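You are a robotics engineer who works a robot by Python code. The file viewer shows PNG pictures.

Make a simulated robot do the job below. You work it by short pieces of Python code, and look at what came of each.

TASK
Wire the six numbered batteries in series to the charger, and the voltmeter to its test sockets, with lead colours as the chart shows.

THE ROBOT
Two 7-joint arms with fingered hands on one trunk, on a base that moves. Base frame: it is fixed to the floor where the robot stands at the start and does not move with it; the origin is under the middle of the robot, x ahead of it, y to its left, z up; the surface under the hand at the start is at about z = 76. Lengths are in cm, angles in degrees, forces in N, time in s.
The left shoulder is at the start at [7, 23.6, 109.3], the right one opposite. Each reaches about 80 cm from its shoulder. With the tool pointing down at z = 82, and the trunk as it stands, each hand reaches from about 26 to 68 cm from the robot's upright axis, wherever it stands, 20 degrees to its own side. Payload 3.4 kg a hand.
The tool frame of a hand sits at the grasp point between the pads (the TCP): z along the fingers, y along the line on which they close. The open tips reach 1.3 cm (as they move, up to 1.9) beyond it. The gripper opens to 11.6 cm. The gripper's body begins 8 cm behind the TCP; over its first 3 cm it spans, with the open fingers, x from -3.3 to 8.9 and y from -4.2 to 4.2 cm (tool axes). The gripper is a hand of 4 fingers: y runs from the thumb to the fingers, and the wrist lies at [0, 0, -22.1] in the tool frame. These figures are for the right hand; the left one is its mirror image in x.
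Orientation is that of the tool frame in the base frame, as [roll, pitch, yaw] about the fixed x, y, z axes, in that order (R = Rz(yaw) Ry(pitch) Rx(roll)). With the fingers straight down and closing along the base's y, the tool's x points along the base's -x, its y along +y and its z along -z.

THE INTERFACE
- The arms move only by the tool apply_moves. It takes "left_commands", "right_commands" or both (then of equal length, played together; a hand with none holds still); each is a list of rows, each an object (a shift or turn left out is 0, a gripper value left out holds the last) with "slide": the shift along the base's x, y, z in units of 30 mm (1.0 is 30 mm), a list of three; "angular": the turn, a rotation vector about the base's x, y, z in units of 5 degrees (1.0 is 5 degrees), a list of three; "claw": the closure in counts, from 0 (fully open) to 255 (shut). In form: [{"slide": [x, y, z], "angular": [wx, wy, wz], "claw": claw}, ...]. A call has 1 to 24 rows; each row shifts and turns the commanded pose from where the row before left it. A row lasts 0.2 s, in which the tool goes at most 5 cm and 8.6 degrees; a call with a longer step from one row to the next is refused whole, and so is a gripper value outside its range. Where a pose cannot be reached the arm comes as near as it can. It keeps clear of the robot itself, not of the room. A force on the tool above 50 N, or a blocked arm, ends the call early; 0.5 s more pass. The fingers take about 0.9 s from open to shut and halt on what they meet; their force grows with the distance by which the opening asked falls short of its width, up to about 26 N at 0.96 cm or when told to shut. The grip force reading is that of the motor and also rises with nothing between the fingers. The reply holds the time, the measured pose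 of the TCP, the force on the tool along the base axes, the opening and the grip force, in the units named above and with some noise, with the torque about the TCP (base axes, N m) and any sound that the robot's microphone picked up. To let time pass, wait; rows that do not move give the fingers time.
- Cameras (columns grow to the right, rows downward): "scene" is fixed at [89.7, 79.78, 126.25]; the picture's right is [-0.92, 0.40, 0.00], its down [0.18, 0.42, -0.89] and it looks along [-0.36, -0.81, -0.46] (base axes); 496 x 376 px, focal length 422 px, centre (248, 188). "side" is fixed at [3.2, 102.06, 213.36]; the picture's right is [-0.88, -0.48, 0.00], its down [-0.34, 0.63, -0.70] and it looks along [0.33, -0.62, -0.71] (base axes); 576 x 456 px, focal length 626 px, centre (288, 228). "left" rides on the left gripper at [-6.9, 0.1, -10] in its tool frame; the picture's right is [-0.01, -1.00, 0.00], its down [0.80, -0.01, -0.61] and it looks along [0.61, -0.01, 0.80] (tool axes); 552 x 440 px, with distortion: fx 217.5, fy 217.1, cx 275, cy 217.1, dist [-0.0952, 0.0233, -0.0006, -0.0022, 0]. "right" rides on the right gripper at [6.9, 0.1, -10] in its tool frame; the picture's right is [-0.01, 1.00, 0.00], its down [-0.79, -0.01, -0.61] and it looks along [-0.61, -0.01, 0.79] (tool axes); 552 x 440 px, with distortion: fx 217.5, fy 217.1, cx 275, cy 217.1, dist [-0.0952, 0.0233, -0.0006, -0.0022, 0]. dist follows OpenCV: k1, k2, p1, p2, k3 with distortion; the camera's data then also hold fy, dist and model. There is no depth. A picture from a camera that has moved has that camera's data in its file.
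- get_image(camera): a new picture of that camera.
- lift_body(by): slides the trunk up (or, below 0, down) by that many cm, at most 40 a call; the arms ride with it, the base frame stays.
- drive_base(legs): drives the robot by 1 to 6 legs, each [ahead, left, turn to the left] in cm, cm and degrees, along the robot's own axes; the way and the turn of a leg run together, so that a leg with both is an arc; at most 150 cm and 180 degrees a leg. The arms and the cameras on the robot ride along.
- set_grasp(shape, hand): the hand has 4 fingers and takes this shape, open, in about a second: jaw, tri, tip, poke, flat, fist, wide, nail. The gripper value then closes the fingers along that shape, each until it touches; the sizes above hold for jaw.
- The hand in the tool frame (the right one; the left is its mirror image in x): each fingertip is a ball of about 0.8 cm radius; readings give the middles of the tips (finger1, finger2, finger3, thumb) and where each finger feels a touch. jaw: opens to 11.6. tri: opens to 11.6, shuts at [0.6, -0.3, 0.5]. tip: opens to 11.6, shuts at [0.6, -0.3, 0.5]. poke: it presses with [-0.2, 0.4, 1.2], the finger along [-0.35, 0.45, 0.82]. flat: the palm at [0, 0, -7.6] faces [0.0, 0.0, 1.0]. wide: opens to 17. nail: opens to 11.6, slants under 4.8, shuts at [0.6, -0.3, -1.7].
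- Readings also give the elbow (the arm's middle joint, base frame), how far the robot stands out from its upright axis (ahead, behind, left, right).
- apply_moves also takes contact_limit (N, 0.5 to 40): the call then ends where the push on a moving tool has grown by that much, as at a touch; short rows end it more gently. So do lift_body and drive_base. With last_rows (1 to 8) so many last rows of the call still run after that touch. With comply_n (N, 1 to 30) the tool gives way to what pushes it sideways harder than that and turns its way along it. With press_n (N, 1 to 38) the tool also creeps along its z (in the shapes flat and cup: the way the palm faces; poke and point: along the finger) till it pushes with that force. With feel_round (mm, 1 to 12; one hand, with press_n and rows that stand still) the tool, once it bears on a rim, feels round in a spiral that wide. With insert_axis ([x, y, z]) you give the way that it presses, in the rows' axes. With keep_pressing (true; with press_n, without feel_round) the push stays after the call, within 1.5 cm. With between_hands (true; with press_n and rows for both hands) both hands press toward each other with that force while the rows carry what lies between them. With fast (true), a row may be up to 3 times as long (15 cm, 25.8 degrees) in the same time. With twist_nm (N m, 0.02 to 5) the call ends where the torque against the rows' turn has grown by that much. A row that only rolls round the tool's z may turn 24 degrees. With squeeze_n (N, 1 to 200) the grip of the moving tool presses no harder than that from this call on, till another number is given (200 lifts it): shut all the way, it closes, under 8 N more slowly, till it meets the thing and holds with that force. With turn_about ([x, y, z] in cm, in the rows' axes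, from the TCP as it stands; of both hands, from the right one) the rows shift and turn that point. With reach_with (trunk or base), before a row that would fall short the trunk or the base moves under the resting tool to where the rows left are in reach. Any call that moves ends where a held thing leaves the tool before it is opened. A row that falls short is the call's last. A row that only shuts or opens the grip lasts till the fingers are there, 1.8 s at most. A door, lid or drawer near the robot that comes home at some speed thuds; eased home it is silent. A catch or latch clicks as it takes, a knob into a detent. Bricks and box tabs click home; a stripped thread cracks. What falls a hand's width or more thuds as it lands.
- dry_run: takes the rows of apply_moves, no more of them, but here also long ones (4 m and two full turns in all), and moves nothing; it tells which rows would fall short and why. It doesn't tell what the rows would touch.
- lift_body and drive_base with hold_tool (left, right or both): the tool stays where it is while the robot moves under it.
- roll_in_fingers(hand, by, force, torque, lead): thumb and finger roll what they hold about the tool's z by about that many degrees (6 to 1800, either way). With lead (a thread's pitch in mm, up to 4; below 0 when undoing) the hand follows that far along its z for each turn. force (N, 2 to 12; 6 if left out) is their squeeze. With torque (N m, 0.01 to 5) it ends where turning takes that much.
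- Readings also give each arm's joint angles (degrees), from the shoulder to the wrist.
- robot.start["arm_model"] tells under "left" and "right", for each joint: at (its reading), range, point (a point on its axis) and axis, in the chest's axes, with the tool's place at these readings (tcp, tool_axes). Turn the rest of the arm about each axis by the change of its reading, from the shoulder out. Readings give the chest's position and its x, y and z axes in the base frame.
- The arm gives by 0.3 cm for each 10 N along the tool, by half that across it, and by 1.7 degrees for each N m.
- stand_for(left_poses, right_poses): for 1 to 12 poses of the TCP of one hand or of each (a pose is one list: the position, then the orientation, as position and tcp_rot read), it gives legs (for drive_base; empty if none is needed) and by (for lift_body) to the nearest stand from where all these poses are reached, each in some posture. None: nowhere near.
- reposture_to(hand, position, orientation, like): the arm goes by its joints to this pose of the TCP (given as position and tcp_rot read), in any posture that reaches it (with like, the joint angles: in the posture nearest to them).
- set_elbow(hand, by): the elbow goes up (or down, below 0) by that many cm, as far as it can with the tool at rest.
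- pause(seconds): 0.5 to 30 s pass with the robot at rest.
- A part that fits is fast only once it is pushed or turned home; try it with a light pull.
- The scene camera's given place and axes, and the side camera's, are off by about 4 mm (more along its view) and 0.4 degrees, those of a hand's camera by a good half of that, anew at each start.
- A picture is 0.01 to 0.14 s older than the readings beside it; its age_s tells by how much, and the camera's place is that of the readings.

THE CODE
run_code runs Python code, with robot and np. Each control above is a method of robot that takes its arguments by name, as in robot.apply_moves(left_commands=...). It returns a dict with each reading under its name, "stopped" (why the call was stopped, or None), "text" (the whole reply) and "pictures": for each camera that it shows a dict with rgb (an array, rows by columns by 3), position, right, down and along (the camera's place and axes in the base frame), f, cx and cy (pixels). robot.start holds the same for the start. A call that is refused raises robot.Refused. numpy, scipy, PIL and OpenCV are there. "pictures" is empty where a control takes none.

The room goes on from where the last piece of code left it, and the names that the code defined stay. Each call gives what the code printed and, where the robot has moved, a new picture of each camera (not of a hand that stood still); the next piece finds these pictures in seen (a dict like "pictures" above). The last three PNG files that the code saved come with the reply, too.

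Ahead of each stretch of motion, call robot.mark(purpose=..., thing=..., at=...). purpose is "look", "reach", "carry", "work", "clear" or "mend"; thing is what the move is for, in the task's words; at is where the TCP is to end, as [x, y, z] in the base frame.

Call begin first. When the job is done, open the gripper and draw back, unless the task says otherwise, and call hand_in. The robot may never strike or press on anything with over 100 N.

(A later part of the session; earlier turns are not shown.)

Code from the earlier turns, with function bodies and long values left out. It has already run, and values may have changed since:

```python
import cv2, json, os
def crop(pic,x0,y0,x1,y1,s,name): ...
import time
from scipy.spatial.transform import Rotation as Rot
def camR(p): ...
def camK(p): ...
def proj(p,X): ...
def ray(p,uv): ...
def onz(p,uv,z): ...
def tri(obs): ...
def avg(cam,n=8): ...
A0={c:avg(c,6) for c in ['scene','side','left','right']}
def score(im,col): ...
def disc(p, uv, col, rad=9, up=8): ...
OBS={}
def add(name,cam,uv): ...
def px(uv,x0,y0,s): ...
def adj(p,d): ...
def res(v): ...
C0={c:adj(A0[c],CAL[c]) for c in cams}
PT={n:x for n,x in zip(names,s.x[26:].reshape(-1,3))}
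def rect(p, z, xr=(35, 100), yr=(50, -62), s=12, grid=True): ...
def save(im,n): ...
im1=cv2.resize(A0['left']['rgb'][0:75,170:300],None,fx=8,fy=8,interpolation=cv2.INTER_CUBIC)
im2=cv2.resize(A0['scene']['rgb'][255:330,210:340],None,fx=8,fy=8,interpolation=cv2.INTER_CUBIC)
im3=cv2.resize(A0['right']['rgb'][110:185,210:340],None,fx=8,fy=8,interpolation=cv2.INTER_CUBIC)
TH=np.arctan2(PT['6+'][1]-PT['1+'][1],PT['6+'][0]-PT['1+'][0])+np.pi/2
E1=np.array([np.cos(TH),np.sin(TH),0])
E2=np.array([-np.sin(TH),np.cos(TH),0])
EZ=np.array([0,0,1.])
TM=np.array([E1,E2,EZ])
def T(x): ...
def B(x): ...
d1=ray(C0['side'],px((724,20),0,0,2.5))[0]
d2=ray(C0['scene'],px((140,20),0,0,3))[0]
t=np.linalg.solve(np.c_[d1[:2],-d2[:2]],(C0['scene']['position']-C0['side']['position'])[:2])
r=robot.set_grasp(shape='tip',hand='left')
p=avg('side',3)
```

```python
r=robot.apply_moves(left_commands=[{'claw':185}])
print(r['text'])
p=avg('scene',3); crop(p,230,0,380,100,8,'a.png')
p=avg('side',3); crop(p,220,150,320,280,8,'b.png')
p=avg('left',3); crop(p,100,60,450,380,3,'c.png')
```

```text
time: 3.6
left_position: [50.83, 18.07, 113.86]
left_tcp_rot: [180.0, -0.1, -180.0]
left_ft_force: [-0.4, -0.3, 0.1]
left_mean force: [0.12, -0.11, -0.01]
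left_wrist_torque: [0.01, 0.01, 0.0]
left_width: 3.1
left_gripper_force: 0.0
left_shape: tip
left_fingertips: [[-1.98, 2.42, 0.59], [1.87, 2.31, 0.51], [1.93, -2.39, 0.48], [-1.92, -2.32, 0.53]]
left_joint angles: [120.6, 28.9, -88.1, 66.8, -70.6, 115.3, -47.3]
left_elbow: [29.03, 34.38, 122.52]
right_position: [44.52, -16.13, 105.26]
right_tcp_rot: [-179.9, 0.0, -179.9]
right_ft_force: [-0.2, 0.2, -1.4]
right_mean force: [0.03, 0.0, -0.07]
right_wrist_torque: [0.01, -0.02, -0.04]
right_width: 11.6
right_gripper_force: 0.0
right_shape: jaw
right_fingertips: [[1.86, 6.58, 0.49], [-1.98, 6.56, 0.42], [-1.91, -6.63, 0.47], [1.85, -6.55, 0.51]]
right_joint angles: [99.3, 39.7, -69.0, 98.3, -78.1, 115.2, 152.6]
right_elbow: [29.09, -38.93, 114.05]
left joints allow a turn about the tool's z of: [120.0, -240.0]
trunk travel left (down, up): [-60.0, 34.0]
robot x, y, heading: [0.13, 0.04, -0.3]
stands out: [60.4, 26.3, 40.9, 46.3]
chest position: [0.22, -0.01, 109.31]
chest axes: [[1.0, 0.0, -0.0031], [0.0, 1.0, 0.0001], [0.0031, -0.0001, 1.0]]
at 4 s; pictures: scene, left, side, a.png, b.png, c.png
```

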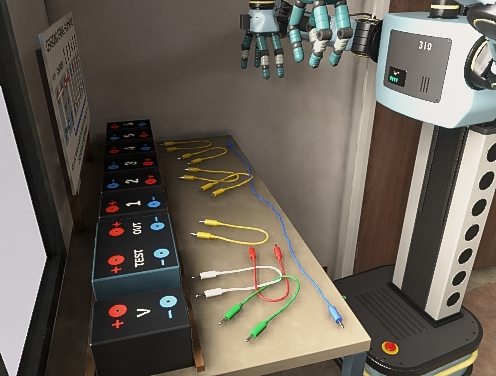

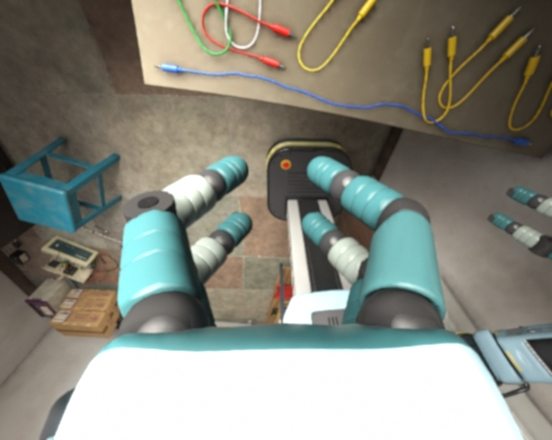

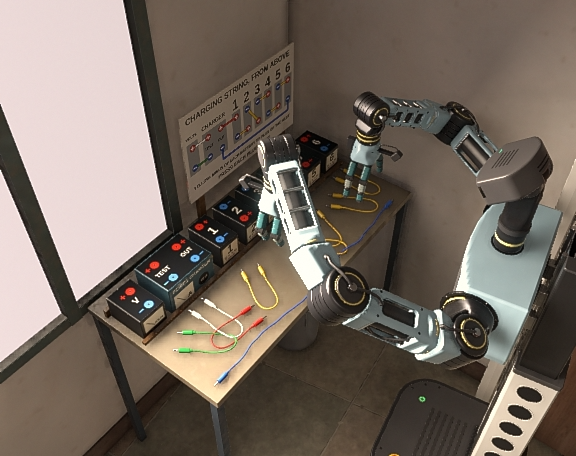

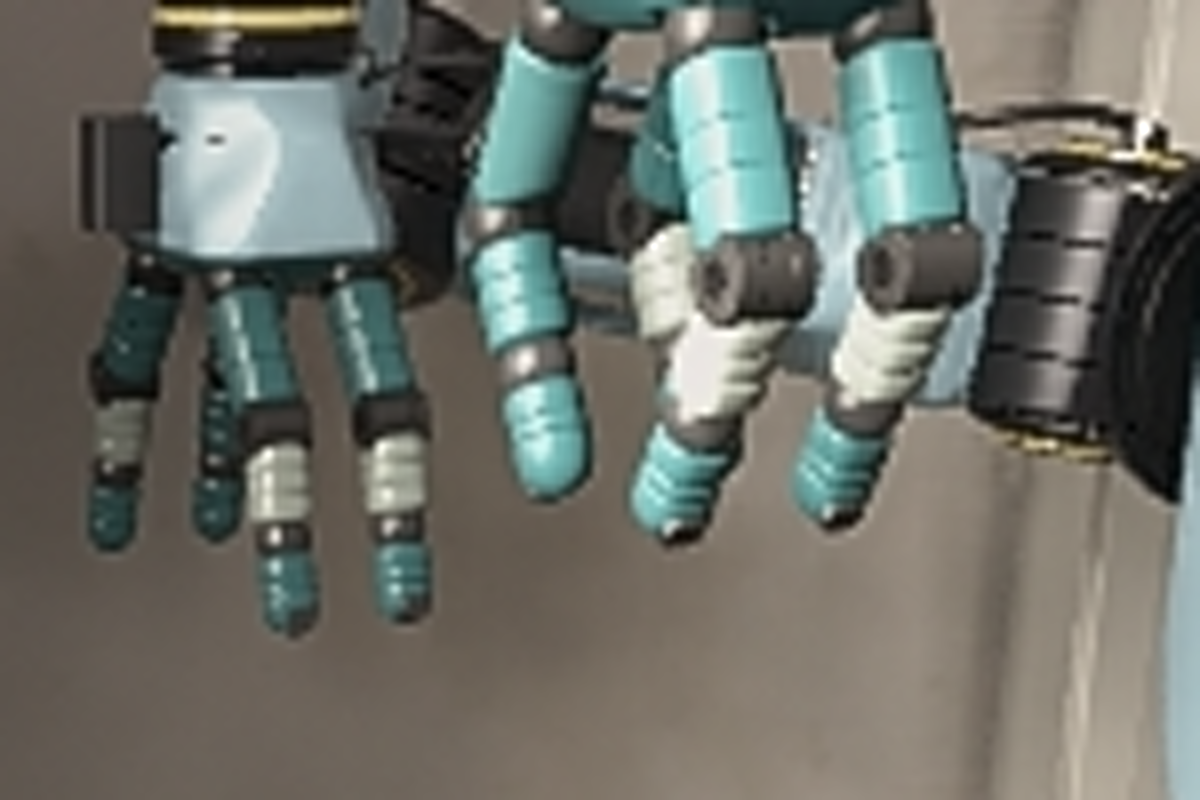

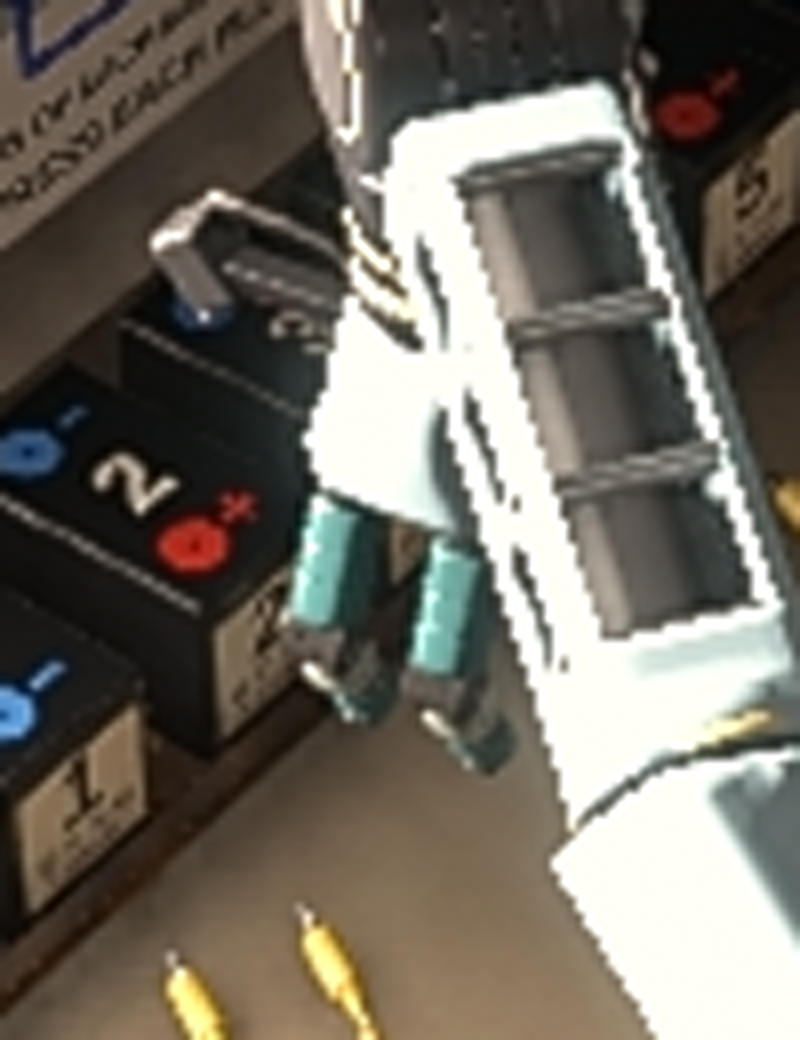

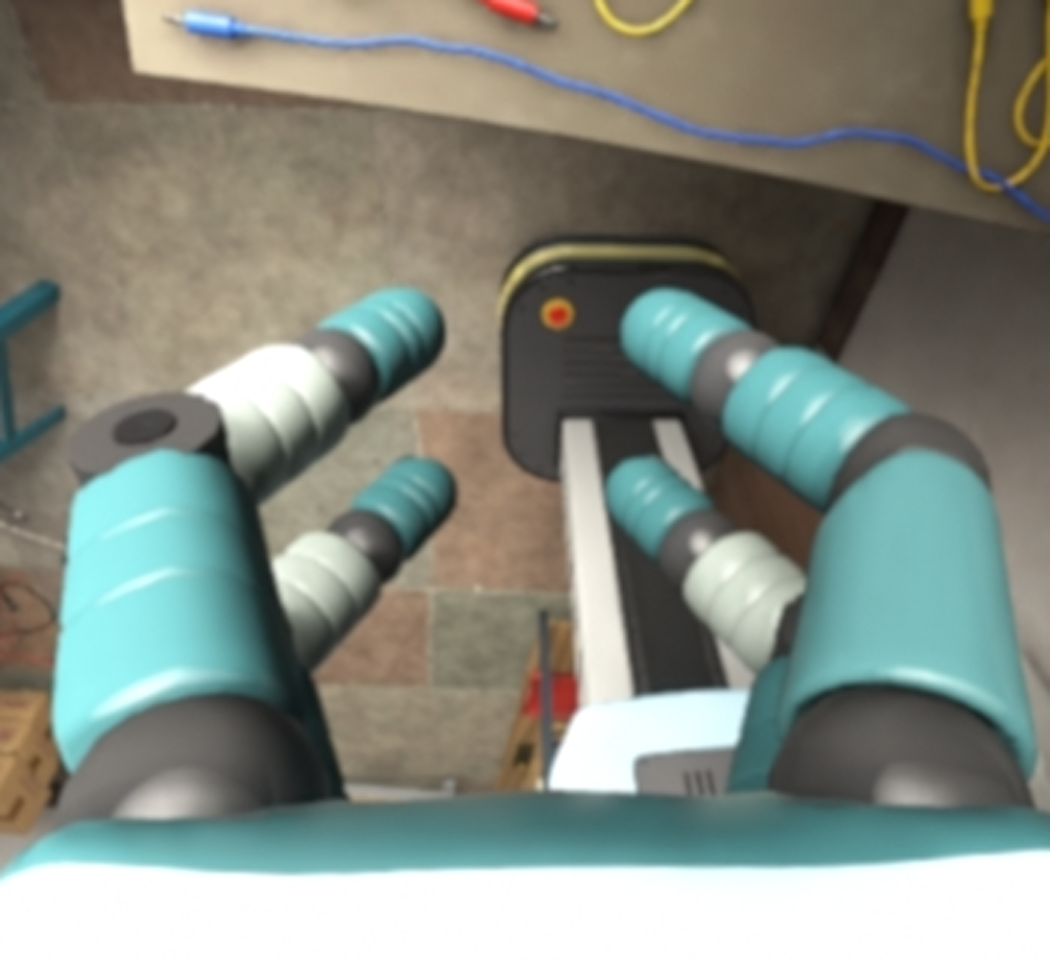

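```python
AM=robot.start['arm_model']
LAST=r
def skewR(ax,th):
    ax=ax/np.linalg.norm(ax); K=np.array([[0,-ax[2],ax[1]],[ax[2],0,-ax[0]],[-ax[1],ax[0],0]])
    return np.eye(3)+np.sin(th)*K+(1-np.cos(th))*K@K
class Arm:
    def __init__(s,h):
        m=AM[h]; s.h=h; s.at=np.array(m['at']); s.rng=np.array(m['range']); s.pt=np.array(m['point']); s.ax=np.array(m['axis']); s.ax/=np.linalg.norm(s.ax,axis=1,keepdims=True)
        s.tcp=np.array(m['tcp']); M=np.array(m['tool_axes']).T; u,_,vt=np.linalg.svd(M); s.R0=u@vt
        s.K=[np.array([[0,-a[2],a[1]],[a[2],0,-a[0]],[-a[1],a[0],0]]) for a in s.ax]; s.K2=[k@k for k in s.K]
    def fk(s,q):
        R=np.eye(3); t=np.zeros(3); pts=np.zeros((7,3)); axs=np.zeros((7,3)); d=np.radians(q-s.at)
        for i in range(7):
            pts[i]=R@s.pt[i]+t; axs[i]=R@s.ax[i]
            Ri=np.eye(3)+np.sin(d[i])*s.K[i]+(1-np.cos(d[i]))*s.K2[i]
            t=t+R@(s.pt[i]-Ri@s.pt[i]); R=R@Ri
        return R@s.tcp+t,R@s.R0,pts,axs
ARM={h:Arm(h) for h in ['left','right']}
def Rof(rpy): return Rot.from_euler('xyz',rpy,degrees=True).as_matrix()
def rpy(R): return Rot.from_matrix(R).as_euler('xyz',degrees=True)
def chest(r): return np.array(r['chest position']),np.array(r['chest axes']).T
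for h in ARM:
    cp,cR=chest(LAST); p,R,pts,axs=ARM[h].fk(np.array(LAST[h+'_joint angles']))
    print(h,cR@p+cp,LAST[h+'_position'],rpy(cR@R),cR@pts[3]+cp,LAST[h+'_elbow'])
    print(ARM[h].fk(np.zeros(7)))
d=robot.dry_run(left_commands=[{'slide':[0,0,-6],'angular':[0,-14,0]}])
print(d)
d=robot.dry_run(right_commands=[{'slide':[0,0,0],'angular':[0,0,-30]},{'slide':[20,0,0]}])
print(d)
```

```text
left [ 50.33  17.96 114.  ] [50.83, 18.07, 113.86] [179.96   0.07 179.96] [ 28.63  34.32 122.3 ] [29.03, 34.38, 122.52]
(array([  6.9 ,  23.6 , -79.81]), array([[-0.,  1.,  0.],
       [ 1.,  0., -0.],
       [-0.,  0., -1.]]), array([[  6.66,  16.93,   0.03],
       [  6.66,  23.62,   0.03],
       [  6.68,  23.61,  -8.18],
       [  9.61,  23.62, -27.31],
       [  6.77,  23.61, -37.04],
       [  6.84,  23.6 , -57.67],
       [  6.85,  23.6 , -63.17]]), array([[ 0., -1.,  0.],
       [ 1.,  0.,  0.],
       [-0.,  0.,  1.],
       [ 0., -1.,  0.],
       [-0.,  0.,  1.],
       [ 0., -1.,  0.],
       [-0.,  0.,  1.]]))
right [ 44.2  -16.14 105.38] [44.52, -16.13, 105.26] [179.94   0.13 180.  ] [ 29.17 -39.02 114.01] [29.09, -38.93, 114.05]
(array([  6.91, -23.62, -79.81]), array([[ 0.,  1.,  0.],
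       [ 1., -0., -0.],
       [-0.,  0., -1.]]), array([[  6.66, -16.91,   0.03],
       [  6.66, -23.6 ,   0.03],
       [  6.68, -23.6 ,  -8.17],
       [  9.61, -23.6 , -27.31],
       [  6.77, -23.61, -37.03],
       [  6.84, -23.61, -57.67],
       [  6.86, -23.61, -63.17]]), array([[ 0., -1.,  0.],
       [-1., -0., -0.],
       [ 0., -0., -1.],
       [-0., -1.,  0.],
       [ 0., -0., -1.],
       [-0., -1.,  0.],
       [ 0., -0., -1.]]))
{'stopped': None, 'text': 'left hand would fall short: row 1 (row 1: joint 4, 5 at its end (1 is at the shoulder); short by 0.6 cm and 2.0 degrees; another posture of the arm reaches the last pose; with reach_with the robot looks for a place from which the rows are in reach)\nleft fingertips at the last pose, as now bent (base frame): [[51.9, 20.4, 97.5], [50.6, 20.3, 93.9], [50.6, 15.6, 93.9], [51.9, 15.7, 97.5]]', 'left hand would fall short': 'row 1 (row 1: joint 4, 5 at its end (1 is at the shoulder); short by 0.6 cm and 2.0 degrees; another posture of the arm reaches the last pose; with reach_with the robot looks for a place from which the rows are in reach)', 'left fingertips at the last pose, as now bent (base frame)': [[51.9, 20.4, 97.5], [50.6, 20.3, 93.9], [50.6, 15.6, 93.9], [51.9, 15.7, 97.5]], 'pictures': {}}
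{'stopped': None, 'text': 'right hand would fall short: row 1, 2 (row 1: joint 3, 7 at its end (1 is at the shoulder); short by 0.2 cm and 103.0 degrees; no clear posture reaches the last pose from here; it does with the base 45.0 cm ahead and 0.0 to the left and the trunk moved by 15.0; with reach_with the robot looks for a place from which the rows are in reach)\nright fingertips at the last pose, as now bent (base frame): [[109.5, -20.9, 104.8], [106.2, -22.8, 104.8], [99.6, -11.4, 104.8], [102.9, -9.5, 104.8]]', 'right hand would fall short': 'row 1, 2 (row 1: joint 3, 7 at its end (1 is at the shoulder); short by 0.2 cm and 103.0 degrees; no clear posture reaches the last pose from here; it does with the base 45.0 cm ahead and 0.0 to the left and the trunk moved by 15.0; with reach_with the robot looks for a place from which the rows are in reach)', 'right fingertips at the last pose, as now bent (base frame)': [[109.5, -20.9, 104.8], [106.2, -22.8, 104.8], [99.6, -11.4, 104.8], [102.9, -9.5, 104.8]], 'pictures': {}}
at 4 s; pictures: scene, side
```

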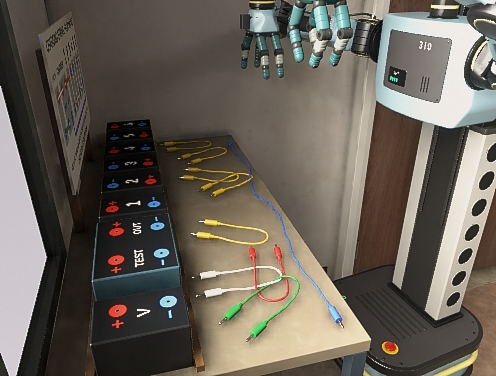

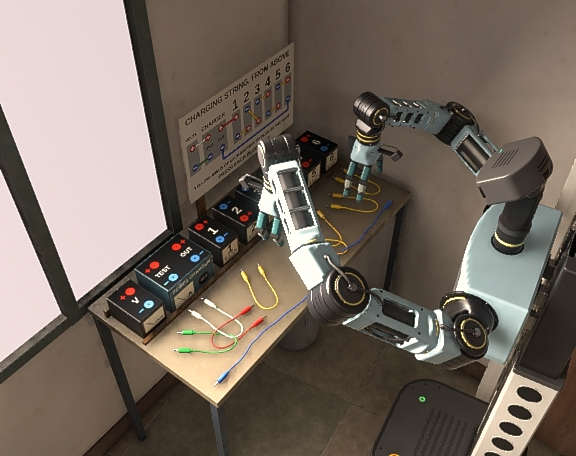

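```python
SX={'left':-1,'right':1}
def Rz(a): a=np.radians(a); return np.array([[np.cos(a),-np.sin(a),0],[np.sin(a),np.cos(a),0],[0,0,1]])
def Ry(a): a=np.radians(a); return np.array([[np.cos(a),0,np.sin(a)],[0,1,0],[-np.sin(a),0,np.cos(a)]])
def unit(v): v=np.array(v,float); return v/np.linalg.norm(v)
def hv(a): return np.array([np.cos(np.radians(a)),np.sin(np.radians(a)),0])
AT=76.
def mkR(h,z,c): x=SX[h]*c; return np.c_[x,np.cross(z,x),z]
def Rpick(h,yaw,a=AT):
    d=hv(yaw); a=np.radians(a); return mkR(h,np.sin(a)*d-np.cos(a)*EZ,np.cos(a)*d+np.sin(a)*EZ)
def Rins(h,phi,a=AT):
    g=hv(phi); a=np.radians(a); return mkR(h,-np.sin(a)*EZ+np.cos(a)*g,-np.cos(a)*EZ-np.sin(a)*g)
FP={h:np.array([-1.9*SX[h],0,0.5]) for h in SX}
R0=np.array([[0,1,0],[1,0,0],[0,0,-1.]])
E0=np.array([2.95,0,-27.34]); W0=np.array([0.18,0,-57.7])
_q4=np.linspace(8,150,600); _L=np.array([np.linalg.norm(E0+Ry(-q)@(W0-E0)) for q in _q4]); _i=np.argmax(_L); _q4=_q4[_i:];_L=_L[_i:]
RNG=ARM['left'].rng
def ikall(h,p,R,psis):
    # p,R in chest frame; psi=0 elbow down, >0 outward. returns list over (psi,branch) of q, elbow, wrist
    s=1 if h=='left' else -1; S=np.array([6.66,23.6*s,0.03]); W=p-22.14*R[:,2]; v=W-S; L=np.linalg.norm(v)
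    if L>_L[0] or L<_L[-1]: return None
    q4=np.interp(-L,-_L,_q4); w=E0+Ry(-q4)@(W0-E0); u0=unit(w); e0=unit(E0-u0*(E0@u0)); M0=np.c_[u0,e0,np.cross(u0,e0)]
    u=v/L; ref=np.array([-0.5,0,-1.]); e1=unit(ref-u*(ref@u)); e2=np.cross(u,e1)*s
    ps=np.radians(psis); e=np.cos(ps)[:,None]*e1+np.sin(ps)[:,None]*e2
    M=np.stack([np.tile(u,(len(ps),1)),e,np.cross(u,e)],2); Rs=M@M0.T
    el=S+Rs@E0
    a=Rot.from_matrix(Rs).as_euler('YXZ',degrees=True); qa=np.c_[-a[:,0],s*a[:,1],s*a[:,2]]
    wrap=lambda x:(x+180)%360-180
    qb=np.c_[wrap(qa[:,0]+180),wrap(180-qa[:,1]),wrap(qa[:,2]+180)]
    mg=lambda q,r:np.minimum(q-r[:,0],r[:,1]-q).min(1)
    qs=np.where((mg(qa,RNG[:3])>=mg(qb,RNG[:3]))[:,None],qa,qb)
    Rw=np.transpose(Rs@Ry(-q4),(0,2,1))@(R@R0.T)
    b=Rot.from_matrix(Rw).as_euler('ZYZ',degrees=True)
    w1=np.c_[wrap(s*b[:,0]+180),b[:,1],wrap(s*b[:,2]+180)]; w2=np.c_[s*b[:,0],-b[:,1],s*b[:,2]]
    Q=np.stack([np.c_[qs,np.full(len(ps),q4),w1],np.c_[qs,np.full(len(ps),q4),w2]],1)
    return Q,el,W,S
def marg(Q): return np.minimum(Q-RNG[:,0],RNG[:,1]-Q).min(-1)
import warnings; warnings.filterwarnings('ignore')
for h in ARM:
    q=np.array(LAST[h+'_joint angles']); p,R,pts,_=ARM[h].fk(q); ps=np.arange(-180,180,1.)
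    Q,el,W,S=ikall(h,p,R,ps); k=np.argmin(np.linalg.norm(el-pts[3],axis=1)); print(h,ps[k],Q[k],q)
def inchest(stand,Fp,R,h):
    # stand=(x,y,heading,shoulder z) in T frame
    Rc=Rz(stand[2]); p=Fp-R@FP[h]
    return Rc.T@(p-np.array([stand[0],stand[1],stand[3]])),Rc.T@R
def show(stand,h,Fp,R,ps=np.arange(-15,121,15.)):
    o=ikall(h,*inchest(stand,np.array(Fp),R,h),ps)
    if o is None: print('out of reach'); return
    Q,el,W,S=o; Rc=Rz(stand[2]); c=np.array([stand[0],stand[1],stand[3]])
    for i,psi in enumerate(ps):
        print(psi,np.round(Rc@el[i]+c).astype(int),*[('%s m%d'%(np.round(Q[i,b]).astype(int),marg(Q[i,b])) if marg(Q[i,b])>-10 else '-') for b in (0,1)])
st=(20,-3,0,112)
print('L pick');show(st,'left',(59.5,-1.7,76.85),Rpick('left',29))
print('L ins');show(st,'left',(84.3,-5.2,87.3),Rins('left',0))
print('R pick');show(st,'right',(61.7,-5.5,76.85),Rpick('right',29))
print('R ins');show(st,'right',(84.3,-15.4,87.3),Rins('right',0))
```

```text
left 98.0 [[ 120.45   29.09  -87.56   66.81  -71.05  115.59  -47.41]
 [ 120.45   29.09  -87.56   66.81  108.95 -115.59  132.59]] [120.6  28.9 -88.1  66.8 -70.6 115.3 -47.3]
right 87.0 [[  99.57   39.91  -69.17   98.28  -78.08  115.11  152.37]
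 [  99.57   39.91  -69.17   98.28  101.92 -115.11  -27.63]] [ 99.3  39.7 -69.   98.3 -78.1 115.2 152.6]
L pick
-15.0 [19  9 89] [-24 -22 -44  89  72  69  -1] m1 [ -24  -22  -44   89 -108  -69  179] m-6
0.0 [22 12 87] [-15 -14 -51  89  84  79  -3] m8 [-15 -14 -51  89 -96 -79 177] m-4
15.0 [25 14 85] [ -6  -8 -60  89  95  89  -3] m14 [ -6  -8 -60  89 -85 -89 177] m-4
30.0 [30 16 85] [  4  -3 -69  89 106  99  -2] m16 [  4  -3 -69  89 -74 -99 178] m-6
45.0 [34 18 86] [ 15   0 -79  89 118 108   2] m7 [  15    0  -79   89  -62 -108 -178] m-5
60.0 [39 18 87] [ 26   1 -89  89 132 116   8] m0 [  26    1  -89   89  -48 -116 -172] m0
75.0 [43 18 90] [ 37   0 -99  89 147 122  17] m-7 [  37    0  -99   89  -33 -122 -163] m-7
90.0 [46 17 93] - -
105.0 [48 15 96] - -
120.0 [ 50  12 100] - -
L ins
-15.0 [ 49   6 105] - -
0.0 [ 50   7 104] [ 65 -29   1  36 162  90 113] m-6 [ 65 -29   1  36 -18 -90 -67] m-6
15.0 [ 50   9 104] - [ 65 -24 -13  36  -4 -91 -63] m-1
30.0 [ 51  10 105] [  67  -20  -27   36 -170   91  121] m-5 [ 67 -20 -27  36  10 -91 -59] m3
45.0 [ 52  11 105] [  70  -15  -40   36 -155   90  126] m7 [ 70 -15 -40  36  25 -90 -54] m7
60.0 [ 52  13 106] [  74  -12  -53   36 -141   87  129] m10 [ 74 -12 -53  36  39 -87 -51] m10
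75.0 [ 53  13 108] [  78  -10  -67   36 -127   84  132] m13 [ 78 -10 -67  36  53 -84 -48] m13
90.0 [ 53  14 109] [  83   -8  -80   36 -113   80  134] m14 [ 83  -8 -80  36  67 -80 -46] m14
105.0 [ 53  14 111] [ 88  -8 -94  36 -99  76 136] m15 [ 88  -8 -94  36  81 -76 -44] m15
120.0 [ 53  14 112] [  93   -9 -107   36  -84   72  136] m14 [  93   -9 -107   36   96  -72  -44] m14
R pick
-15.0 [ 13 -21  89] [ -36  -11  -15  120 -135   23 -156] m12 [-36 -11 -15 120  45 -23  24] m12
0.0 [ 14 -27  87] [ -32    2  -21  120 -155   16 -126] m9 [-32   2 -21 120  25 -16  54] m24
15.0 [ 17 -32  87] [-26  14 -29 120 168  15 -78] m-3 [-26  14 -29 120 -12 -15 102] m24
30.0 [ 21 -37  87] [-18  26 -38 120 140  20 -41] m23 [-18  26 -38 120 -40 -20 139] m24
45.0 [ 26 -41  88] [ -7  35 -50 120 130  29 -20] m24 [ -7  35 -50 120 -50 -29 160] m11
60.0 [ 31 -43  90] [  7  43 -66 120 127  39  -6] m24 [  7  43 -66 120 -53 -39 174] m-1
75.0 [ 36 -44  93] [ 26  46 -85 120 128  49   5] m24 [  26   46  -85  120  -52  -49 -175] m-3
90.0 [ 41 -44  96] [  45   45 -106  120  130   58   14] m24 [  45   45 -106  120  -50  -58 -166] m6
105.0 [ 46 -42 100] [  62   39 -123  120  135   67   24] m23 [  62   39 -123  120  -45  -67 -156] m15
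120.0 [ 50 -39 103] [  74   30 -137  120  140   76   33] m10 [  74   30 -137  120  -40  -76 -147] m10
R ins
-15.0 [ 48 -17  98] [ 51 -22  10  66 157 101  91] m1 [  51  -22   10   66  -23 -101  -89] m1
0.0 [ 49 -20  97] [ 51 -13  -3  66 171 103  98] m-6 [  51  -13   -3   66   -9 -103  -82] m9
15.0 [ 50 -24  98] - [  52   -5  -15   66    6 -103  -74] m11
30.0 [ 51 -27  99] [  55    3  -27   66 -160  102  114] m4 [  55    3  -27   66   20 -102  -66] m13
45.0 [ 51 -30 100] [  60   10  -40   66 -146   98  121] m16 [ 60  10 -40  66  34 -98 -59] m16
60.0 [ 52 -32 103] [  66   16  -54   66 -132   93  127] m21 [ 66  16 -54  66  48 -93 -53] m21
75.0 [ 53 -33 106] [  74   20  -69   66 -119   87  131] m28 [ 74  20 -69  66  61 -87 -49] m28
90.0 [ 53 -34 109] [  83   22  -84   66 -107   80  134] m35 [ 83  22 -84  66  73 -80 -46] m35
105.0 [ 53 -34 113] [  92   22 -100   66  -94   72  135] m36 [  92   22 -100   66   86  -72  -45] m42
120.0 [ 53 -33 116] [ 101   19 -116   66  -81   65  135] m31 [ 101   19 -116   66   99  -65  -45] m31
at 4 s; pictures: none, as the robot has not moved
```

```python
PL={n:T(PT[n]) for n in PT if n[-1] in 'ab'}
PL['Y5b']=T(onz(C0['scene'],OBS['Y5b'][0][1],76.74)[0]); print(PL['Y5b'],T(onz(C0['side'],px((1064,203),80,120,4),76.74)[0]))
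PL['Y5b']=PL['Y5a']+5.15*hv(5-90)
YAW={'G':37,'W':1.5,'R':-97.5,'Y1':-26,'Y2':28,'Y3':-21.5,'Y4':27,'Y5':5}
SK={n:T(PT[n]) for n in PT if n[-1] in '+-'}
SK['5-']=np.array([84.33,-25.66,85.05]); SK['1+'][1]=15.6
WALL=-45.3
PS=np.arange(-10,131,5.)
def boxd(P,lo,hi): return np.linalg.norm(np.maximum(np.maximum(np.array(lo)-P,P-np.array(hi)),0),axis=-1)
def posecost(stand,h,Fp,R,ps=PS,full=False):
    o=ikall(h,*inchest(stand,np.array(Fp,float),R,h),ps)
    if o is None: return (np.full(len(ps),-50.),None,None,None) if full else -50
    Q,el,W,S=o; q=Q[:,1]; m=marg(q); m=np.minimum(m,(-q[:,5]-5)); m=np.minimum(m,q[:,3]-20)
    m=np.where(q[:,6]>100,-20,m)
    Rc=Rz(stand[2]); c=np.array([stand[0],stand[1],stand[3]])
    t=np.linspace(0,1,5)[None,:,None]; fa=el[:,None]*(1-t)+W*t; ua=S*(1-t[:,2:])+el[:,None]*t[:,2:]
    pts=np.concatenate([fa,ua],1); rad=np.array([7,6,5.5,5,5,6,6.5,7])
    ch=(boxd(pts,[-10,-16,-17],[16,16,9])-rad)[:,:5].min(1)
    pw=pts@Rc.T+c
    wall=(pw[...,1]-WALL-rad)[:,[0,1,2,3,5,6]].min(1); tab=(boxd(pw,[46.9,-44,0],[98,51,76])-rad)[:,:4].min(1)
    sc=np.minimum(m,np.minimum(np.minimum(wall*4,tab*6),ch*5))
    return (sc,q,pw[:,0],Rc@W+c) if full else sc.max()
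def pickF(n): y=YAW[n[:-1]]; return np.r_[(PL[n]-0.7*hv(y))[:2],76.9]
def insF(s): return SK[s]+[0,0,2.3]
def job(lead,sl,sr):
    a,b=('a','b')
    return [('left',pickF(lead+a),Rpick('left',YAW[lead])),('right',pickF(lead+b),Rpick('right',YAW[lead])),('left',insF(sl),Rins('left',0)),('right',insF(sr),Rins('right',0))]
from scipy.optimize import differential_evolution as DE
def best(poses,b=[(0,30),(-15,75),(-70,30),(105,143)],seed=0):
    f=lambda st:-min(posecost(st,*p) for p in poses)+0.02*abs(st[2])
    o=DE(f,b,maxiter=25,popsize=10,seed=seed,polish=False); return np.round(o.x,0),[round(posecost(o.x,*p)) for p in poses]
t=time.time()
JOBS={'Y2':('3-','4+'),'Y3':('2-','3+'),'Y4':('4-','5+'),'Y5':('5-','6+'),'Y1':('1-','2+'),'W':('V+','T+'),'G':('V-','T-'),'R':('O+','1+')}
PL['Ga'],PL['Gb']=T(PT['Gb']),T(PT['Ga'])   # a = the left-hand plug
for l,(a,b) in JOBS.items():
    J=job(l,a,b); print(l,best(J),'pick only',best(J[:2]),round(time.time()-t))
```

```text
[ 68.46 -38.99  76.74] [ 69.26 -39.3   76.74]
Y2 (array([ 24., -11.,  -2., 132.]), [22, 21, 36, 22]) pick only (array([ 22., -10.,  -7., 132.]), [23, 22]) 3
Y3 (array([ 30.,  -6.,  -1., 132.]), [29, 30, 51, 30]) pick only (array([ 16.,   5., -22., 124.]), [30, 30]) 6
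Y4 (array([ 25., -13., -23., 118.]), [8, 16, 33, 8]) pick only (array([  0.,  -5., -29., 108.]), [15, 15]) 8
Y5 (array([  6.,  58.,  -1., 125.]), [-50, -50, -50, -50]) pick only (array([ 19.,   8., -55., 105.]), [14, 13]) 9
Y1 (array([ 23.,  35., -25., 126.]), [29, 30, 35, 37]) pick only (array([ 17.,  37., -25., 124.]), [30, 30]) 11
W (array([ 30.,  27.,  15., 132.]), [29, 29, 33, 41]) pick only (array([ 15.,  29.,   6., 124.]), [30, 30]) 14
G (array([ 30.,  24.,  17., 132.]), [29, 29, 46, 40]) pick only (array([ 19.,  15.,  27., 124.]), [30, 30]) 17
R (array([ 30.,  58., -30., 118.]), [27, 7, 8, 12]) pick only (array([ 26.,  75., -46., 120.]), [24, 14]) 19
at 4 s; pictures: none, as the robot has not moved
```

```python
def detail(st,poses,ps=np.arange(0,106,15.)):
    for h,Fp,R in poses:
        sc,q,el,W=posecost(st,h,Fp,R,ps,True)
        if q is None: print(h,'unreachable'); continue
        print(h,np.round(Fp,1),'W',np.round(W).astype(int))
        for i,p in enumerate(ps): print('   ',int(p),np.round(q[i]).astype(int),np.round(el[i]).astype(int),round(sc[i]))
J=job('Y2','3-','4+')+job('Y3','2-','3+')
for st in [(24,-6,0,130),(24,0,0,130),(24,0,-10,130),(22,-3,-5,126),(20,-3,-5,122),(26,3,-10,128),(26,0,5,128)]:
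    print(st,[round(posecost(st,*p)) for p in J])
detail((24,-3,-3,128),J)
```

```text
(24, -6, 0, 130) [12, 20, 22, 29, 26, 26, 42, 31]
(24, 0, 0, 130) [-50, 23, -50, 37, 12, 28, 31, 36]
(24, 0, -10, 130) [2, 22, 29, 25, 22, 30, 50, 28]
(22, -3, -5, 126) [14, 14, 25, 31, 25, 20, 46, 29]
(20, -3, -5, 122) [12, 9, 21, 26, 25, 16, 43, 28]
(26, 3, -10, 128) [-4, 21, 27, 37, 18, 27, 48, 37]
(26, 0, 5, 128) [-5, 21, -50, 29, 14, 23, 27, 30]
left [59.5 -1.8 76.9] W [ 40 -12  84]
    0 [  -9  -18  -45   49 -102  -81 -148] [ 29  10 103] 5
    15 [  -4  -14  -57   49  -88  -87 -149] [ 31  11 102] 9
    30 [   2  -11  -69   49  -74  -93 -148] [ 34  12 102] 11
    45 [   9  -10  -81   49  -60  -98 -146] [ 36  13 102] 10
    60 [  15   -9  -94   49  -46 -103 -142] [ 38  12 102] 8
    75 [  22  -11 -106   49  -31 -106 -138] [ 40  12 103] 4
    90 [  28  -13 -119   49  -15 -109 -132] [ 42  11 104] -1
    105 [  33  -17 -131   49    1 -109 -126] [ 44  10 106] -4
right [61.7 -5.6 76.9] W [ 43 -16  84]
    0 [-26   0 -21  83 149 -18 -72] [ 20 -25 102] 13
    15 [ -21    9  -32   83 -169  -16 -104] [ 22 -29 102] -5
    30 [ -15   17  -45   83 -133  -21 -130] [ 24 -33 102] 16
    45 [  -6   24  -58   83 -111  -29 -141] [ 28 -35 102] 11
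    60 [   5   28  -74   83  -96  -38 -145] [ 32 -37 103] 4
    75 [  16   29  -90   83  -84  -48 -145] [ 36 -38 104] 1
    90 [  28   28 -107   83  -74  -57 -143] [ 40 -38 105] 2
    105 [  39   23 -122   83  -64  -65 -139] [ 44 -36 107] 8
left [84.3 -5.2 87.3] W [ 77  -5 109]
    0 [ 40 -23  -9  47 -17 -79 -64] [ 50   8 111] 0
    15 [ 42 -17 -22  47  -4 -80 -59] [ 51  10 111] 6
    30 [ 45 -11 -35  47   9 -79 -53] [ 52  12 111] 12
    45 [ 50  -7 -48  47  22 -78 -48] [ 53  14 112] 16
    60 [ 55  -3 -61  47  35 -75 -42] [ 55  15 114] 20
    75 [ 61  -1 -75  47  47 -72 -38] [ 56  16 115] 22
    90 [ 67   0 -88  47  60 -67 -34] [ 57  16 117] 23
    105 [  73    0 -102   47   73  -62  -32] [ 58  16 119] 23
right [ 84.3 -15.4  87.4] W [ 77 -15 109]
    0 [ 34 -14  -7  61  -9 -83 -80] [ 47 -21 108] 8
    15 [ 36  -6 -20  61   3 -84 -73] [ 48 -24 108] 16
    30 [ 40   1 -32  61  15 -83 -66] [ 49 -27 109] 24
    45 [ 45   8 -45  61  27 -80 -59] [ 50 -30 110] 31
    60 [ 51  13 -59  61  39 -76 -53] [ 51 -32 112] 27
    75 [ 59  16 -74  61  51 -71 -47] [ 53 -33 115] 22
    90 [ 67  17 -89  61  63 -65 -43] [ 54 -33 118] 20
    105 [  75   16 -104   61   74  -58  -40] [ 55 -33 121] 21
left [ 65.4 -11.9  76.9] W [45 -4 84]
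    0 [ -13  -10  -34   65 -139  -26 -140] [ 28  14 101] 13
    15 [  -7   -3  -46   65 -117  -32 -150] [ 30  17 101] 20
    30 [  -1    2  -59   65 -101  -39 -154] [ 33  19 101] 18
    45 [   7    5  -71   65  -87  -47 -155] [ 36  20 101] 17
    60 [  15    7  -85   65  -75  -54 -153] [ 39  20 102] 19
    75 [  24    7  -98   65  -64  -61 -150] [ 43  20 103] 22
    90 [  32    5 -112   65  -53  -68 -146] [ 46  19 104] 19
    105 [  39    1 -124   65  -42  -73 -140] [ 48  17 106] 16
right [ 63.5 -16.8  76.9] W [43 -9 84]
    0 [ -20   -4  -31   75 -110  -52 -153] [ 23 -23 102] 16
    15 [ -14    4  -42   75  -97  -61 -155] [ 25 -26 101] 17
    30 [  -7   10  -55   75  -84  -69 -156] [ 28 -29 101] 16
    45 [   2   15  -68   75  -73  -78 -154] [ 31 -31 101] 18
    60 [  11   17  -82   75  -61  -86 -150] [ 35 -32 102] 22
    75 [  21   17  -97   75  -49  -93 -145] [ 39 -33 103] 22
    90 [  31   15 -111   75  -36  -98 -139] [ 42 -32 104] 17
    105 [  40   10 -124   75  -22 -103 -131] [ 45 -30 106] 12
left [84.3  5.  87.3] W [ 77   5 109]
    0 [ 31 -12  -8  67 -10 -86 -75] [ 48  13 107] 6
    15 [ 33  -4 -20  67   2 -86 -67] [ 49  17 107] 16
    30 [ 37   4 -32  67  14 -85 -60] [ 50  20 108] 27
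    45 [ 42  11 -45  67  26 -82 -52] [ 52  22 109] 33
    60 [ 49  16 -59  67  38 -78 -46] [ 54  24 112] 37
    75 [ 58  20 -74  67  50 -73 -40] [ 55  26 114] 42
    90 [ 67  21 -89  67  61 -66 -35] [ 57  26 118] 44
    105 [  76   20 -104   67   72  -59  -32] [ 58  26 121] 43
right [76.3 -5.1 87.3] W [ 69  -5 109]
    0 [ 19 -22 -20  76 -18 -89 -70] [ 41 -16 105] -6
    15 [ 24 -13 -30  76  -6 -90 -61] [ 43 -20 105] 0
    30 [ 29  -5 -41  76   7 -90 -52] [ 45 -23 106] 8
    45 [ 36   2 -52  76  19 -88 -44] [ 47 -26 107] 20
    60 [ 44   7 -64  76  31 -85 -36] [ 50 -29 109] 30
    75 [ 54  10 -77  76  42 -80 -29] [ 52 -30 112] 33
    90 [ 63  11 -90  76  53 -73 -23] [ 54 -31 116] 31
    105 [  73   10 -103   76   63  -66  -18] [ 55 -30 119] 32
at 4 s; pictures: none, as the robot has not moved
```

```python
def cur(h,r=None):
    r=r or LAST; R=TM@Rof(r[h+'_tcp_rot']); p=T(r[h+'_position']); return p+R@FP[h],R
def stand_now(r=None):
    r=r or LAST; cp,cR=chest(r); c=T(cp); hd=np.degrees(np.arctan2((TM@cR)[1,0],(TM@cR)[0,0])); return np.array([c[0],c[1],hd,c[2]])
def rotang(Ra,Rb): return np.degrees(np.linalg.norm(Rot.from_matrix(Rb@Ra.T).as_rotvec()))
def Rpath(Ra,Rb,sense=0):
    # z axis swings the short way while the hand rolls about it; sense forces the roll's sign when it is large
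    za,zb=Ra[:,2],Rb[:,2]; ax=np.cross(za,zb); n=np.linalg.norm(ax); sw=ax/n*np.arctan2(n,za@zb) if n>1e-9 else np.zeros(3)
    Rm=Rot.from_rotvec(sw).as_matrix()@Ra; D=Rm.T@Rb; ro=np.degrees(np.arctan2(D[1,0],D[0,0]))
    if sense and abs(ro)>90 and np.sign(ro)!=sense: ro+=360*sense
    return lambda t,tr=None:Rot.from_rotvec(sw*t).as_matrix()@Ra@Rz(ro*(t if tr is None else tr))
def ease(t,k=0.25):
    t=np.clip(t,0,1); v=1/(1-k)
    return np.where(t<k,v*t*t/(2*k),np.where(t>1-k,1-v*(1-t)**2/(2*k),v*(t-k/2)))
def bez(pts,t):
    pts=[np.array(p,float) for p in pts]
    while len(pts)>1: pts=[a*(1-t)+b*t for a,b in zip(pts[:-1],pts[1:])]
    return pts[0]
def seg(start,end,n,via=(),sense=0,k=0.25,rw=(0,1)):
    f=Rpath(start[1],end[1],sense); out=[]
    for i in range(1,n+1):
        t=float(ease(i/n,k)); tr=float(ease((i/n-rw[0])/(rw[1]-rw[0]),k))
        out.append((bez([start[0],*via,end[0]],t),f(tr)))
    return out
def torows(h,poses,claws=None,start=None):
    F,R=start or cur(h); p=F-R@FP[h]; rows=[]
    for i,(F2,R2) in enumerate(poses):
        p2=F2-R2@FP[h]; d=B(p2-p); w=B(np.degrees(Rot.from_matrix(R2@R.T).as_rotvec()))
        row={'slide':(d/3).tolist(),'angular':(w/5).tolist()}
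        if claws is not None and claws[i] is not None: row['claw']=float(claws[i])
        rows.append(row); p,R=p2,R2
    return rows
def clawfor(w): return 255*(1-w/11.6)
# spheres on the hand (right-hand tool frame) and room
HS=np.array([[1.9,1.5,.5,.8],[1.9,-1.5,.5,.8],[-1.9,1.5,.5,.8],[-1.9,-1.5,.5,.8]]+[[x,y,z,1.1] for x in(-1.9,1.9) for y in (-3.7,3.7) for z in(-3.5,-6)]+[[x,y,z,1.4] for x in(-1.9,1.9) for y in(-2.8,2.8) for z in(-9,-11.5)]+[[7.3,1,-10,1.8],[7.3,-1,-10,1.8],[4.5,0,-12,1.8],[0,0,-14.5,3.8],[0,0,-18,4],[0,0,-22.1,5]])
def handsph(h,F,R):
    p=F-R@FP[h]; L=HS[:,:3]*[SX[h],1,1]; return np.c_[p+L@R.T,HS[:,3]]
ROOM={'table':([46.9,-44,70],[98,51,76.05]),'boxes':([73.9,-40,76],[86.7,19,85.05]),'charger':([73.9,21,76],[86.2,38.8,86]),'V':([73.9,41,76],[86,49,84]),'chart':([90.8,-38.6,76],[93,11.5,117]),'back':([97.5,-60,0],[110,150,250]),'wall':([-100,-60,0],[110,WALL,250])}
def armsph(S,el,W):
    t=np.linspace(0,1,5)[:4,None]; return np.r_[np.c_[el*(1-t)+W*t,[7,6,5,4.5]],np.c_[S*(1-t[2:])+el*t[2:],[6,6]]]
def roomclear(sp): 
    d={k:(boxd(sp[:,:3],*b)-sp[:,3]).min() for k,b in ROOM.items()}; return d
def sphdist(a,b): return (np.linalg.norm(a[:,None,:3]-b[None,:,:3],axis=2)-a[:,None,3]-b[None,:,3]).min()
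def simarm(st,h,poses,q0):
    ps=np.arange(-30,150,1.); out=[]; q=np.array(q0,float); Rc=Rz(st[2]); c=np.array([st[0],st[1],st[3]])
    for F,R in poses:
        o=ikall(h,*inchest(st,F,R,h),ps)
        if o is None: out.append(None); continue
        Q,el,W,S=o; m=marg(Q); cost=((Q-q)**2).sum(-1)+np.maximum(6-m,0)**2*20
        i,b=np.unravel_index(np.argmin(cost),cost.shape); jump=np.abs(Q[i,b]-q).max(); q=Q[i,b]
        out.append(dict(q=q,psi=ps[i],m=m[i,b],jump=jump,el=Rc@el[i]+c,arm=armsph(Rc@S+c,Rc@el[i]+c,Rc@W+c),hand=handsph(h,F,R)))
    return out
def report(st,PLs,PRs,qL,qR,every=4):
    n=max(len(PLs),len(PRs)); PLs=PLs+[PLs[-1]]*(n-len(PLs)); PRs=PRs+[PRs[-1]]*(n-len(PRs))
    a=simarm(st,'left',PLs,qL); b=simarm(st,'right',PRs,qR)
    for h,o in(('L',a),('R',b)):
        if any(x is None for x in o): print(h,'OUT OF REACH',[i for i,x in enumerate(o) if x is None]); return None,None
        ca=[roomclear(x['arm']) for x in o]; ch=[roomclear(x['hand']) for x in o]
        f=lambda cs,lim:{k:round(min(c[k] for c in cs),1) for k in ROOM if min(c[k] for c in cs)<lim}
        print(h,'q',np.round(o[-1]['q']).astype(int),'psi %d..%d'%(o[0]['psi'],o[-1]['psi']),'margin %d jump %d'%(min(x['m'] for x in o),max(x['jump'] for x in o)),'el',np.round(o[-1]['el']).astype(int),'arm',{k:float(v) for k,v in f(ca,8).items()},'hand',{k:float(v) for k,v in f(ch,3).items()})
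    print('   between arms %.1f'%min(sphdist(np.r_[x['arm'],x['hand']],np.r_[y['arm'],y['hand']]) for x,y in zip(a,b)))
    return a[-1]['q'],b[-1]['q']
def qat(st,h,F,R,psi): return ikall(h,*inchest(st,np.array(F,float),R,h),np.array([psi],float))[0][0,1]
up=lambda z:np.array([0,0,z*1.])
for h in SX:  # which roll sense takes the camera outward?
    R=Rpick(h,0)@Rz(90); print(h,'camera after +90 roll',SX[h]*R[:,0])
SENSE={'left':-1,'right':1}
def plan(st,lead,sl,sr,psiL=55,psiR=45,hold=None,stby=None):
    y=YAW[lead]; d=hv(y); nn=hv(y+90); Fa,Fb=pickF(lead+'a'),pickF(lead+'b'); RL,RR=Rpick('left',y),Rpick('right',y)
    L0=(Fa+up(9)-3*d,RL); R0_=(Fb+up(9)-8*nn-5*d if stby is None else np.array(stby),RR)
    qL,qR=qat(st,'left',*L0,psiL),qat(st,'right',*R0_,psiR); print('start',np.round(qL),np.round(qR))
    L1=(Fa,RL); qL,qR=report(st,seg(L0,L1,8),[R0_],qL,qR)
    L2=(Fa+9*nn-3*d+up(5) if hold is None else np.array(hold),RL); qL,qR=report(st,seg(L1,L2,10,[Fa+up(5)]),seg(R0_,(Fb+up(4),RR),10),qL,qR)
    R1=(Fb,RR); qL,qR=report(st,[L2],seg((Fb+up(4),RR),R1,4),qL,qR)
    L3=(insF(sl)+up(4),Rins('left',0)); R3=(insF(sl)+[-2,-16,6],Rins('right',0))
    qL,qR=report(st,seg(L2,L3,30,[L2[0]+up(14),L3[0]+[-10,0,6]],SENSE['left'],rw=(.1,1)),seg(R1,R3,30,[Fb+up(18),R3[0]+[-10,0,6]],SENSE['right'],rw=(.1,1)),qL,qR)
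    L4=(insF(sl),L3[1]); qL,qR=report(st,seg(L3,L4,3),[R3],qL,qR)
    L5=(L4[0]+[-8,8,10],L3[1]); R4=(insF(sr),R3[1]); qL,qR=report(st,seg(L4,L5,8),seg(R3,R4,8),qL,qR)
for st in [(22,3,-12,126),(24,0,-5,128),(23,6,-15,126)]:
    print('---',st); plan(st,'Y3','3-','4+')
```

```text
left camera after +90 roll [ 0. -1.  0.]
right camera after +90 roll [ 0. -1.  0.]
--- (22, 3, -12, 126)
start [  16.   14.  -82.   93.  -60.  -68. -177.] [ -16.   38.  -52.  116.  -73.  -66. -170.]
L q [  29    4 -100   63  -53  -69 -152] psi 71..79 margin 2 jump 13 el [ 46  21 102] arm {} hand {'table': 0.1}
R q [  -3   44  -67  116  -66  -76 -166] psi 50..58 margin 3 jump 5 el [ 20 -38 104] arm {'wall': 0.3} hand {}
   between arms 3.4
L q [  33   28 -101   95  -52  -73 -158] psi 79..83 margin 12 jump 4 el [ 49  32 104] arm {} hand {'table': 0.3}
R q [   8   24  -70   91  -65  -72 -165] psi 58..53 margin 5 jump 3 el [ 26 -31 100] arm {'wall': 0.4} hand {}
   between arms 1.9
L q [  33   28 -101   95  -52  -73 -158] psi 83..83 margin 14 jump 0 el [ 49  32 104] arm {} hand {}
R q [   8   20  -70   80  -69  -69 -158] psi 53..53 margin 8 jump 3 el [ 27 -29 100] arm {'wall': 7.7} hand {'table': 0.1}
   between arms 4.7
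L q [ 48 -12 -25  52   2 -89 -52] psi 83..21 margin 11 jump 6 el [ 53  14 110] arm {} hand {}
R q [ 44 -15   1  61 -11 -92 -95] psi 53..-6 margin 6 jump 6 el [ 45 -19 109] arm {'wall': 5.2} hand {'table': 0.2}
   between arms 4.8
L q [ 48 -12 -25  45   2 -82 -51] psi 21..21 margin 10 jump 3 el [ 53  13 110] arm {} hand {'boxes': 0.6}
R q [ 44 -15   1  61 -11 -92 -95] psi -6..-6 margin 8 jump 0 el [ 45 -19 109] arm {} hand {}
   between arms 6.4
L q [  32    4  -28   98   10 -113  -48] psi 21..27 margin 1 jump 10 el [ 50  22 104] arm {} hand {'boxes': 1.0}
R q [ 50 -17  -4  38  -9 -76 -86] psi -6..0 margin 5 jump 4 el [ 47 -18 112] arm {} hand {'boxes': 0.6}
   between arms 6.7
--- (24, 0, -5, 128)
start [  14.   14.  -84.   91.  -64.  -63. -174.] [ -17.   38.  -59.  113.  -76.  -78. -163.]
L q [  24    2  -99   59  -62  -63 -150] psi 67..75 margin 2 jump 10 el [ 43  20 103] arm {} hand {'table': 0.1}
R q [ -17   38  -59  113  -76  -78 -163] psi 45..45 margin 8 jump 0 el [ 22 -39 106] arm {'wall': -0.3} hand {}
   between arms 3.4
L q [  28   27  -99   91  -59  -66 -157] psi 75..80 margin 13 jump 4 el [ 45  31 105] arm {} hand {'table': 0.3}
R q [  -5   20  -59   89  -76  -72 -163] psi 45..39 margin 7 jump 3 el [ 27 -31 101] arm {'wall': -0.1} hand {}
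   between arms 1.9
L q [  28   27  -99   91  -59  -66 -157] psi 80..80 margin 15 jump 0 el [ 45  31 105] arm {} hand {}
R q [  -4   16  -59   77  -79  -70 -155] psi 39..39 margin 10 jump 4 el [ 28 -29 101] arm {'wall': 7.7} hand {'table': 0.1}
   between arms 4.7
L q [ 45 -17 -24  51  -2 -86 -55] psi 80..18 margin 5 jump 7 el [ 52  12 112] arm {} hand {}
R q [ 32 -16   6  78 -16 -95 -97] psi 39..-14 margin 5 jump 6 el [ 46 -18 107] arm {'wall': 5.1} hand {'table': 0.2}
   between arms 4.8
L q [ 45 -17 -26  42  -1 -78 -54] psi 18..19 margin 5 jump 3 el [ 52  12 112] arm {} hand {'boxes': 0.6}
R q [ 32 -16   6  78 -16 -95 -97] psi -14..-14 margin 6 jump 0 el [ 46 -18 107] arm {} hand {}
   between arms 6.4
L q [  26   -4  -27   97    1 -111  -58] psi 19..19 margin 4 jump 10 el [ 47  18 105] arm {} hand {'boxes': 1.0}
R q [ 35 -17   0  60 -15 -82 -87] psi -14..-8 margin 5 jump 3 el [ 47 -18 108] arm {} hand {'boxes': 0.6}
   between arms 6.7
--- (23, 6, -15, 126)
start [  18.   10.  -83.   90.  -59.  -72. -176.] [ -21.   39.  -46.  116.  -74.  -58. -170.]
L q [  29    0 -100   59  -51  -71 -151] psi 70..78 margin 2 jump 12 el [ 47  21 102] arm {} hand {'table': 0.1}
R q [  -9   46  -59  116  -68  -67 -166] psi 50..57 margin 3 jump 5 el [ 17 -35 105] arm {'wall': 3.1} hand {}
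   between arms 3.4
L q [  33   24 -101   93  -50  -77 -158] psi 78..82 margin 12 jump 4 el [ 51  32 104] arm {} hand {'table': 0.3}
R q [   5   27  -66   93  -67  -66 -165] psi 57..52 margin 5 jump 3 el [ 24 -29 101] arm {'wall': 3.2} hand {}
   between arms 1.9
L q [  33   24 -101   93  -50  -77 -158] psi 82..82 margin 13 jump 0 el [ 51  32 104] arm {} hand {}
R q [   5   22  -66   82  -71  -64 -158] psi 52..52 margin 7 jump 3 el [ 25 -27 100] arm {} hand {'table': 0.1}
   between arms 4.7
L q [ 46 -14 -21  53  -3 -90 -50] psi 82..16 margin 8 jump 6 el [ 54  14 110] arm {} hand {}
R q [ 45 -14   0  60  -8 -92 -97] psi 52..-4 margin 5 jump 6 el [ 45 -18 109] arm {'wall': 6.8} hand {'table': 0.2}
   between arms 4.8
L q [ 46 -14 -21  47  -3 -83 -50] psi 16..16 margin 8 jump 3 el [ 54  14 110] arm {} hand {'boxes': 0.6}
R q [ 45 -14   0  60  -8 -92 -97] psi -4..-4 margin 9 jump 0 el [ 45 -18 109] arm {} hand {}
   between arms 6.4
L q [  26  -10  -18   99   -9 -115  -59] psi 16..9 margin 0 jump 10 el [ 48  18 103] arm {} hand {'boxes': 1.0}
R q [ 50 -17  -4  38  -8 -76 -89] psi -4..0 margin 5 jump 4 el [ 47 -16 112] arm {} hand {'boxes': 0.6}
   between arms 6.7
at 4 s; pictures: none, as the robot has not moved
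```

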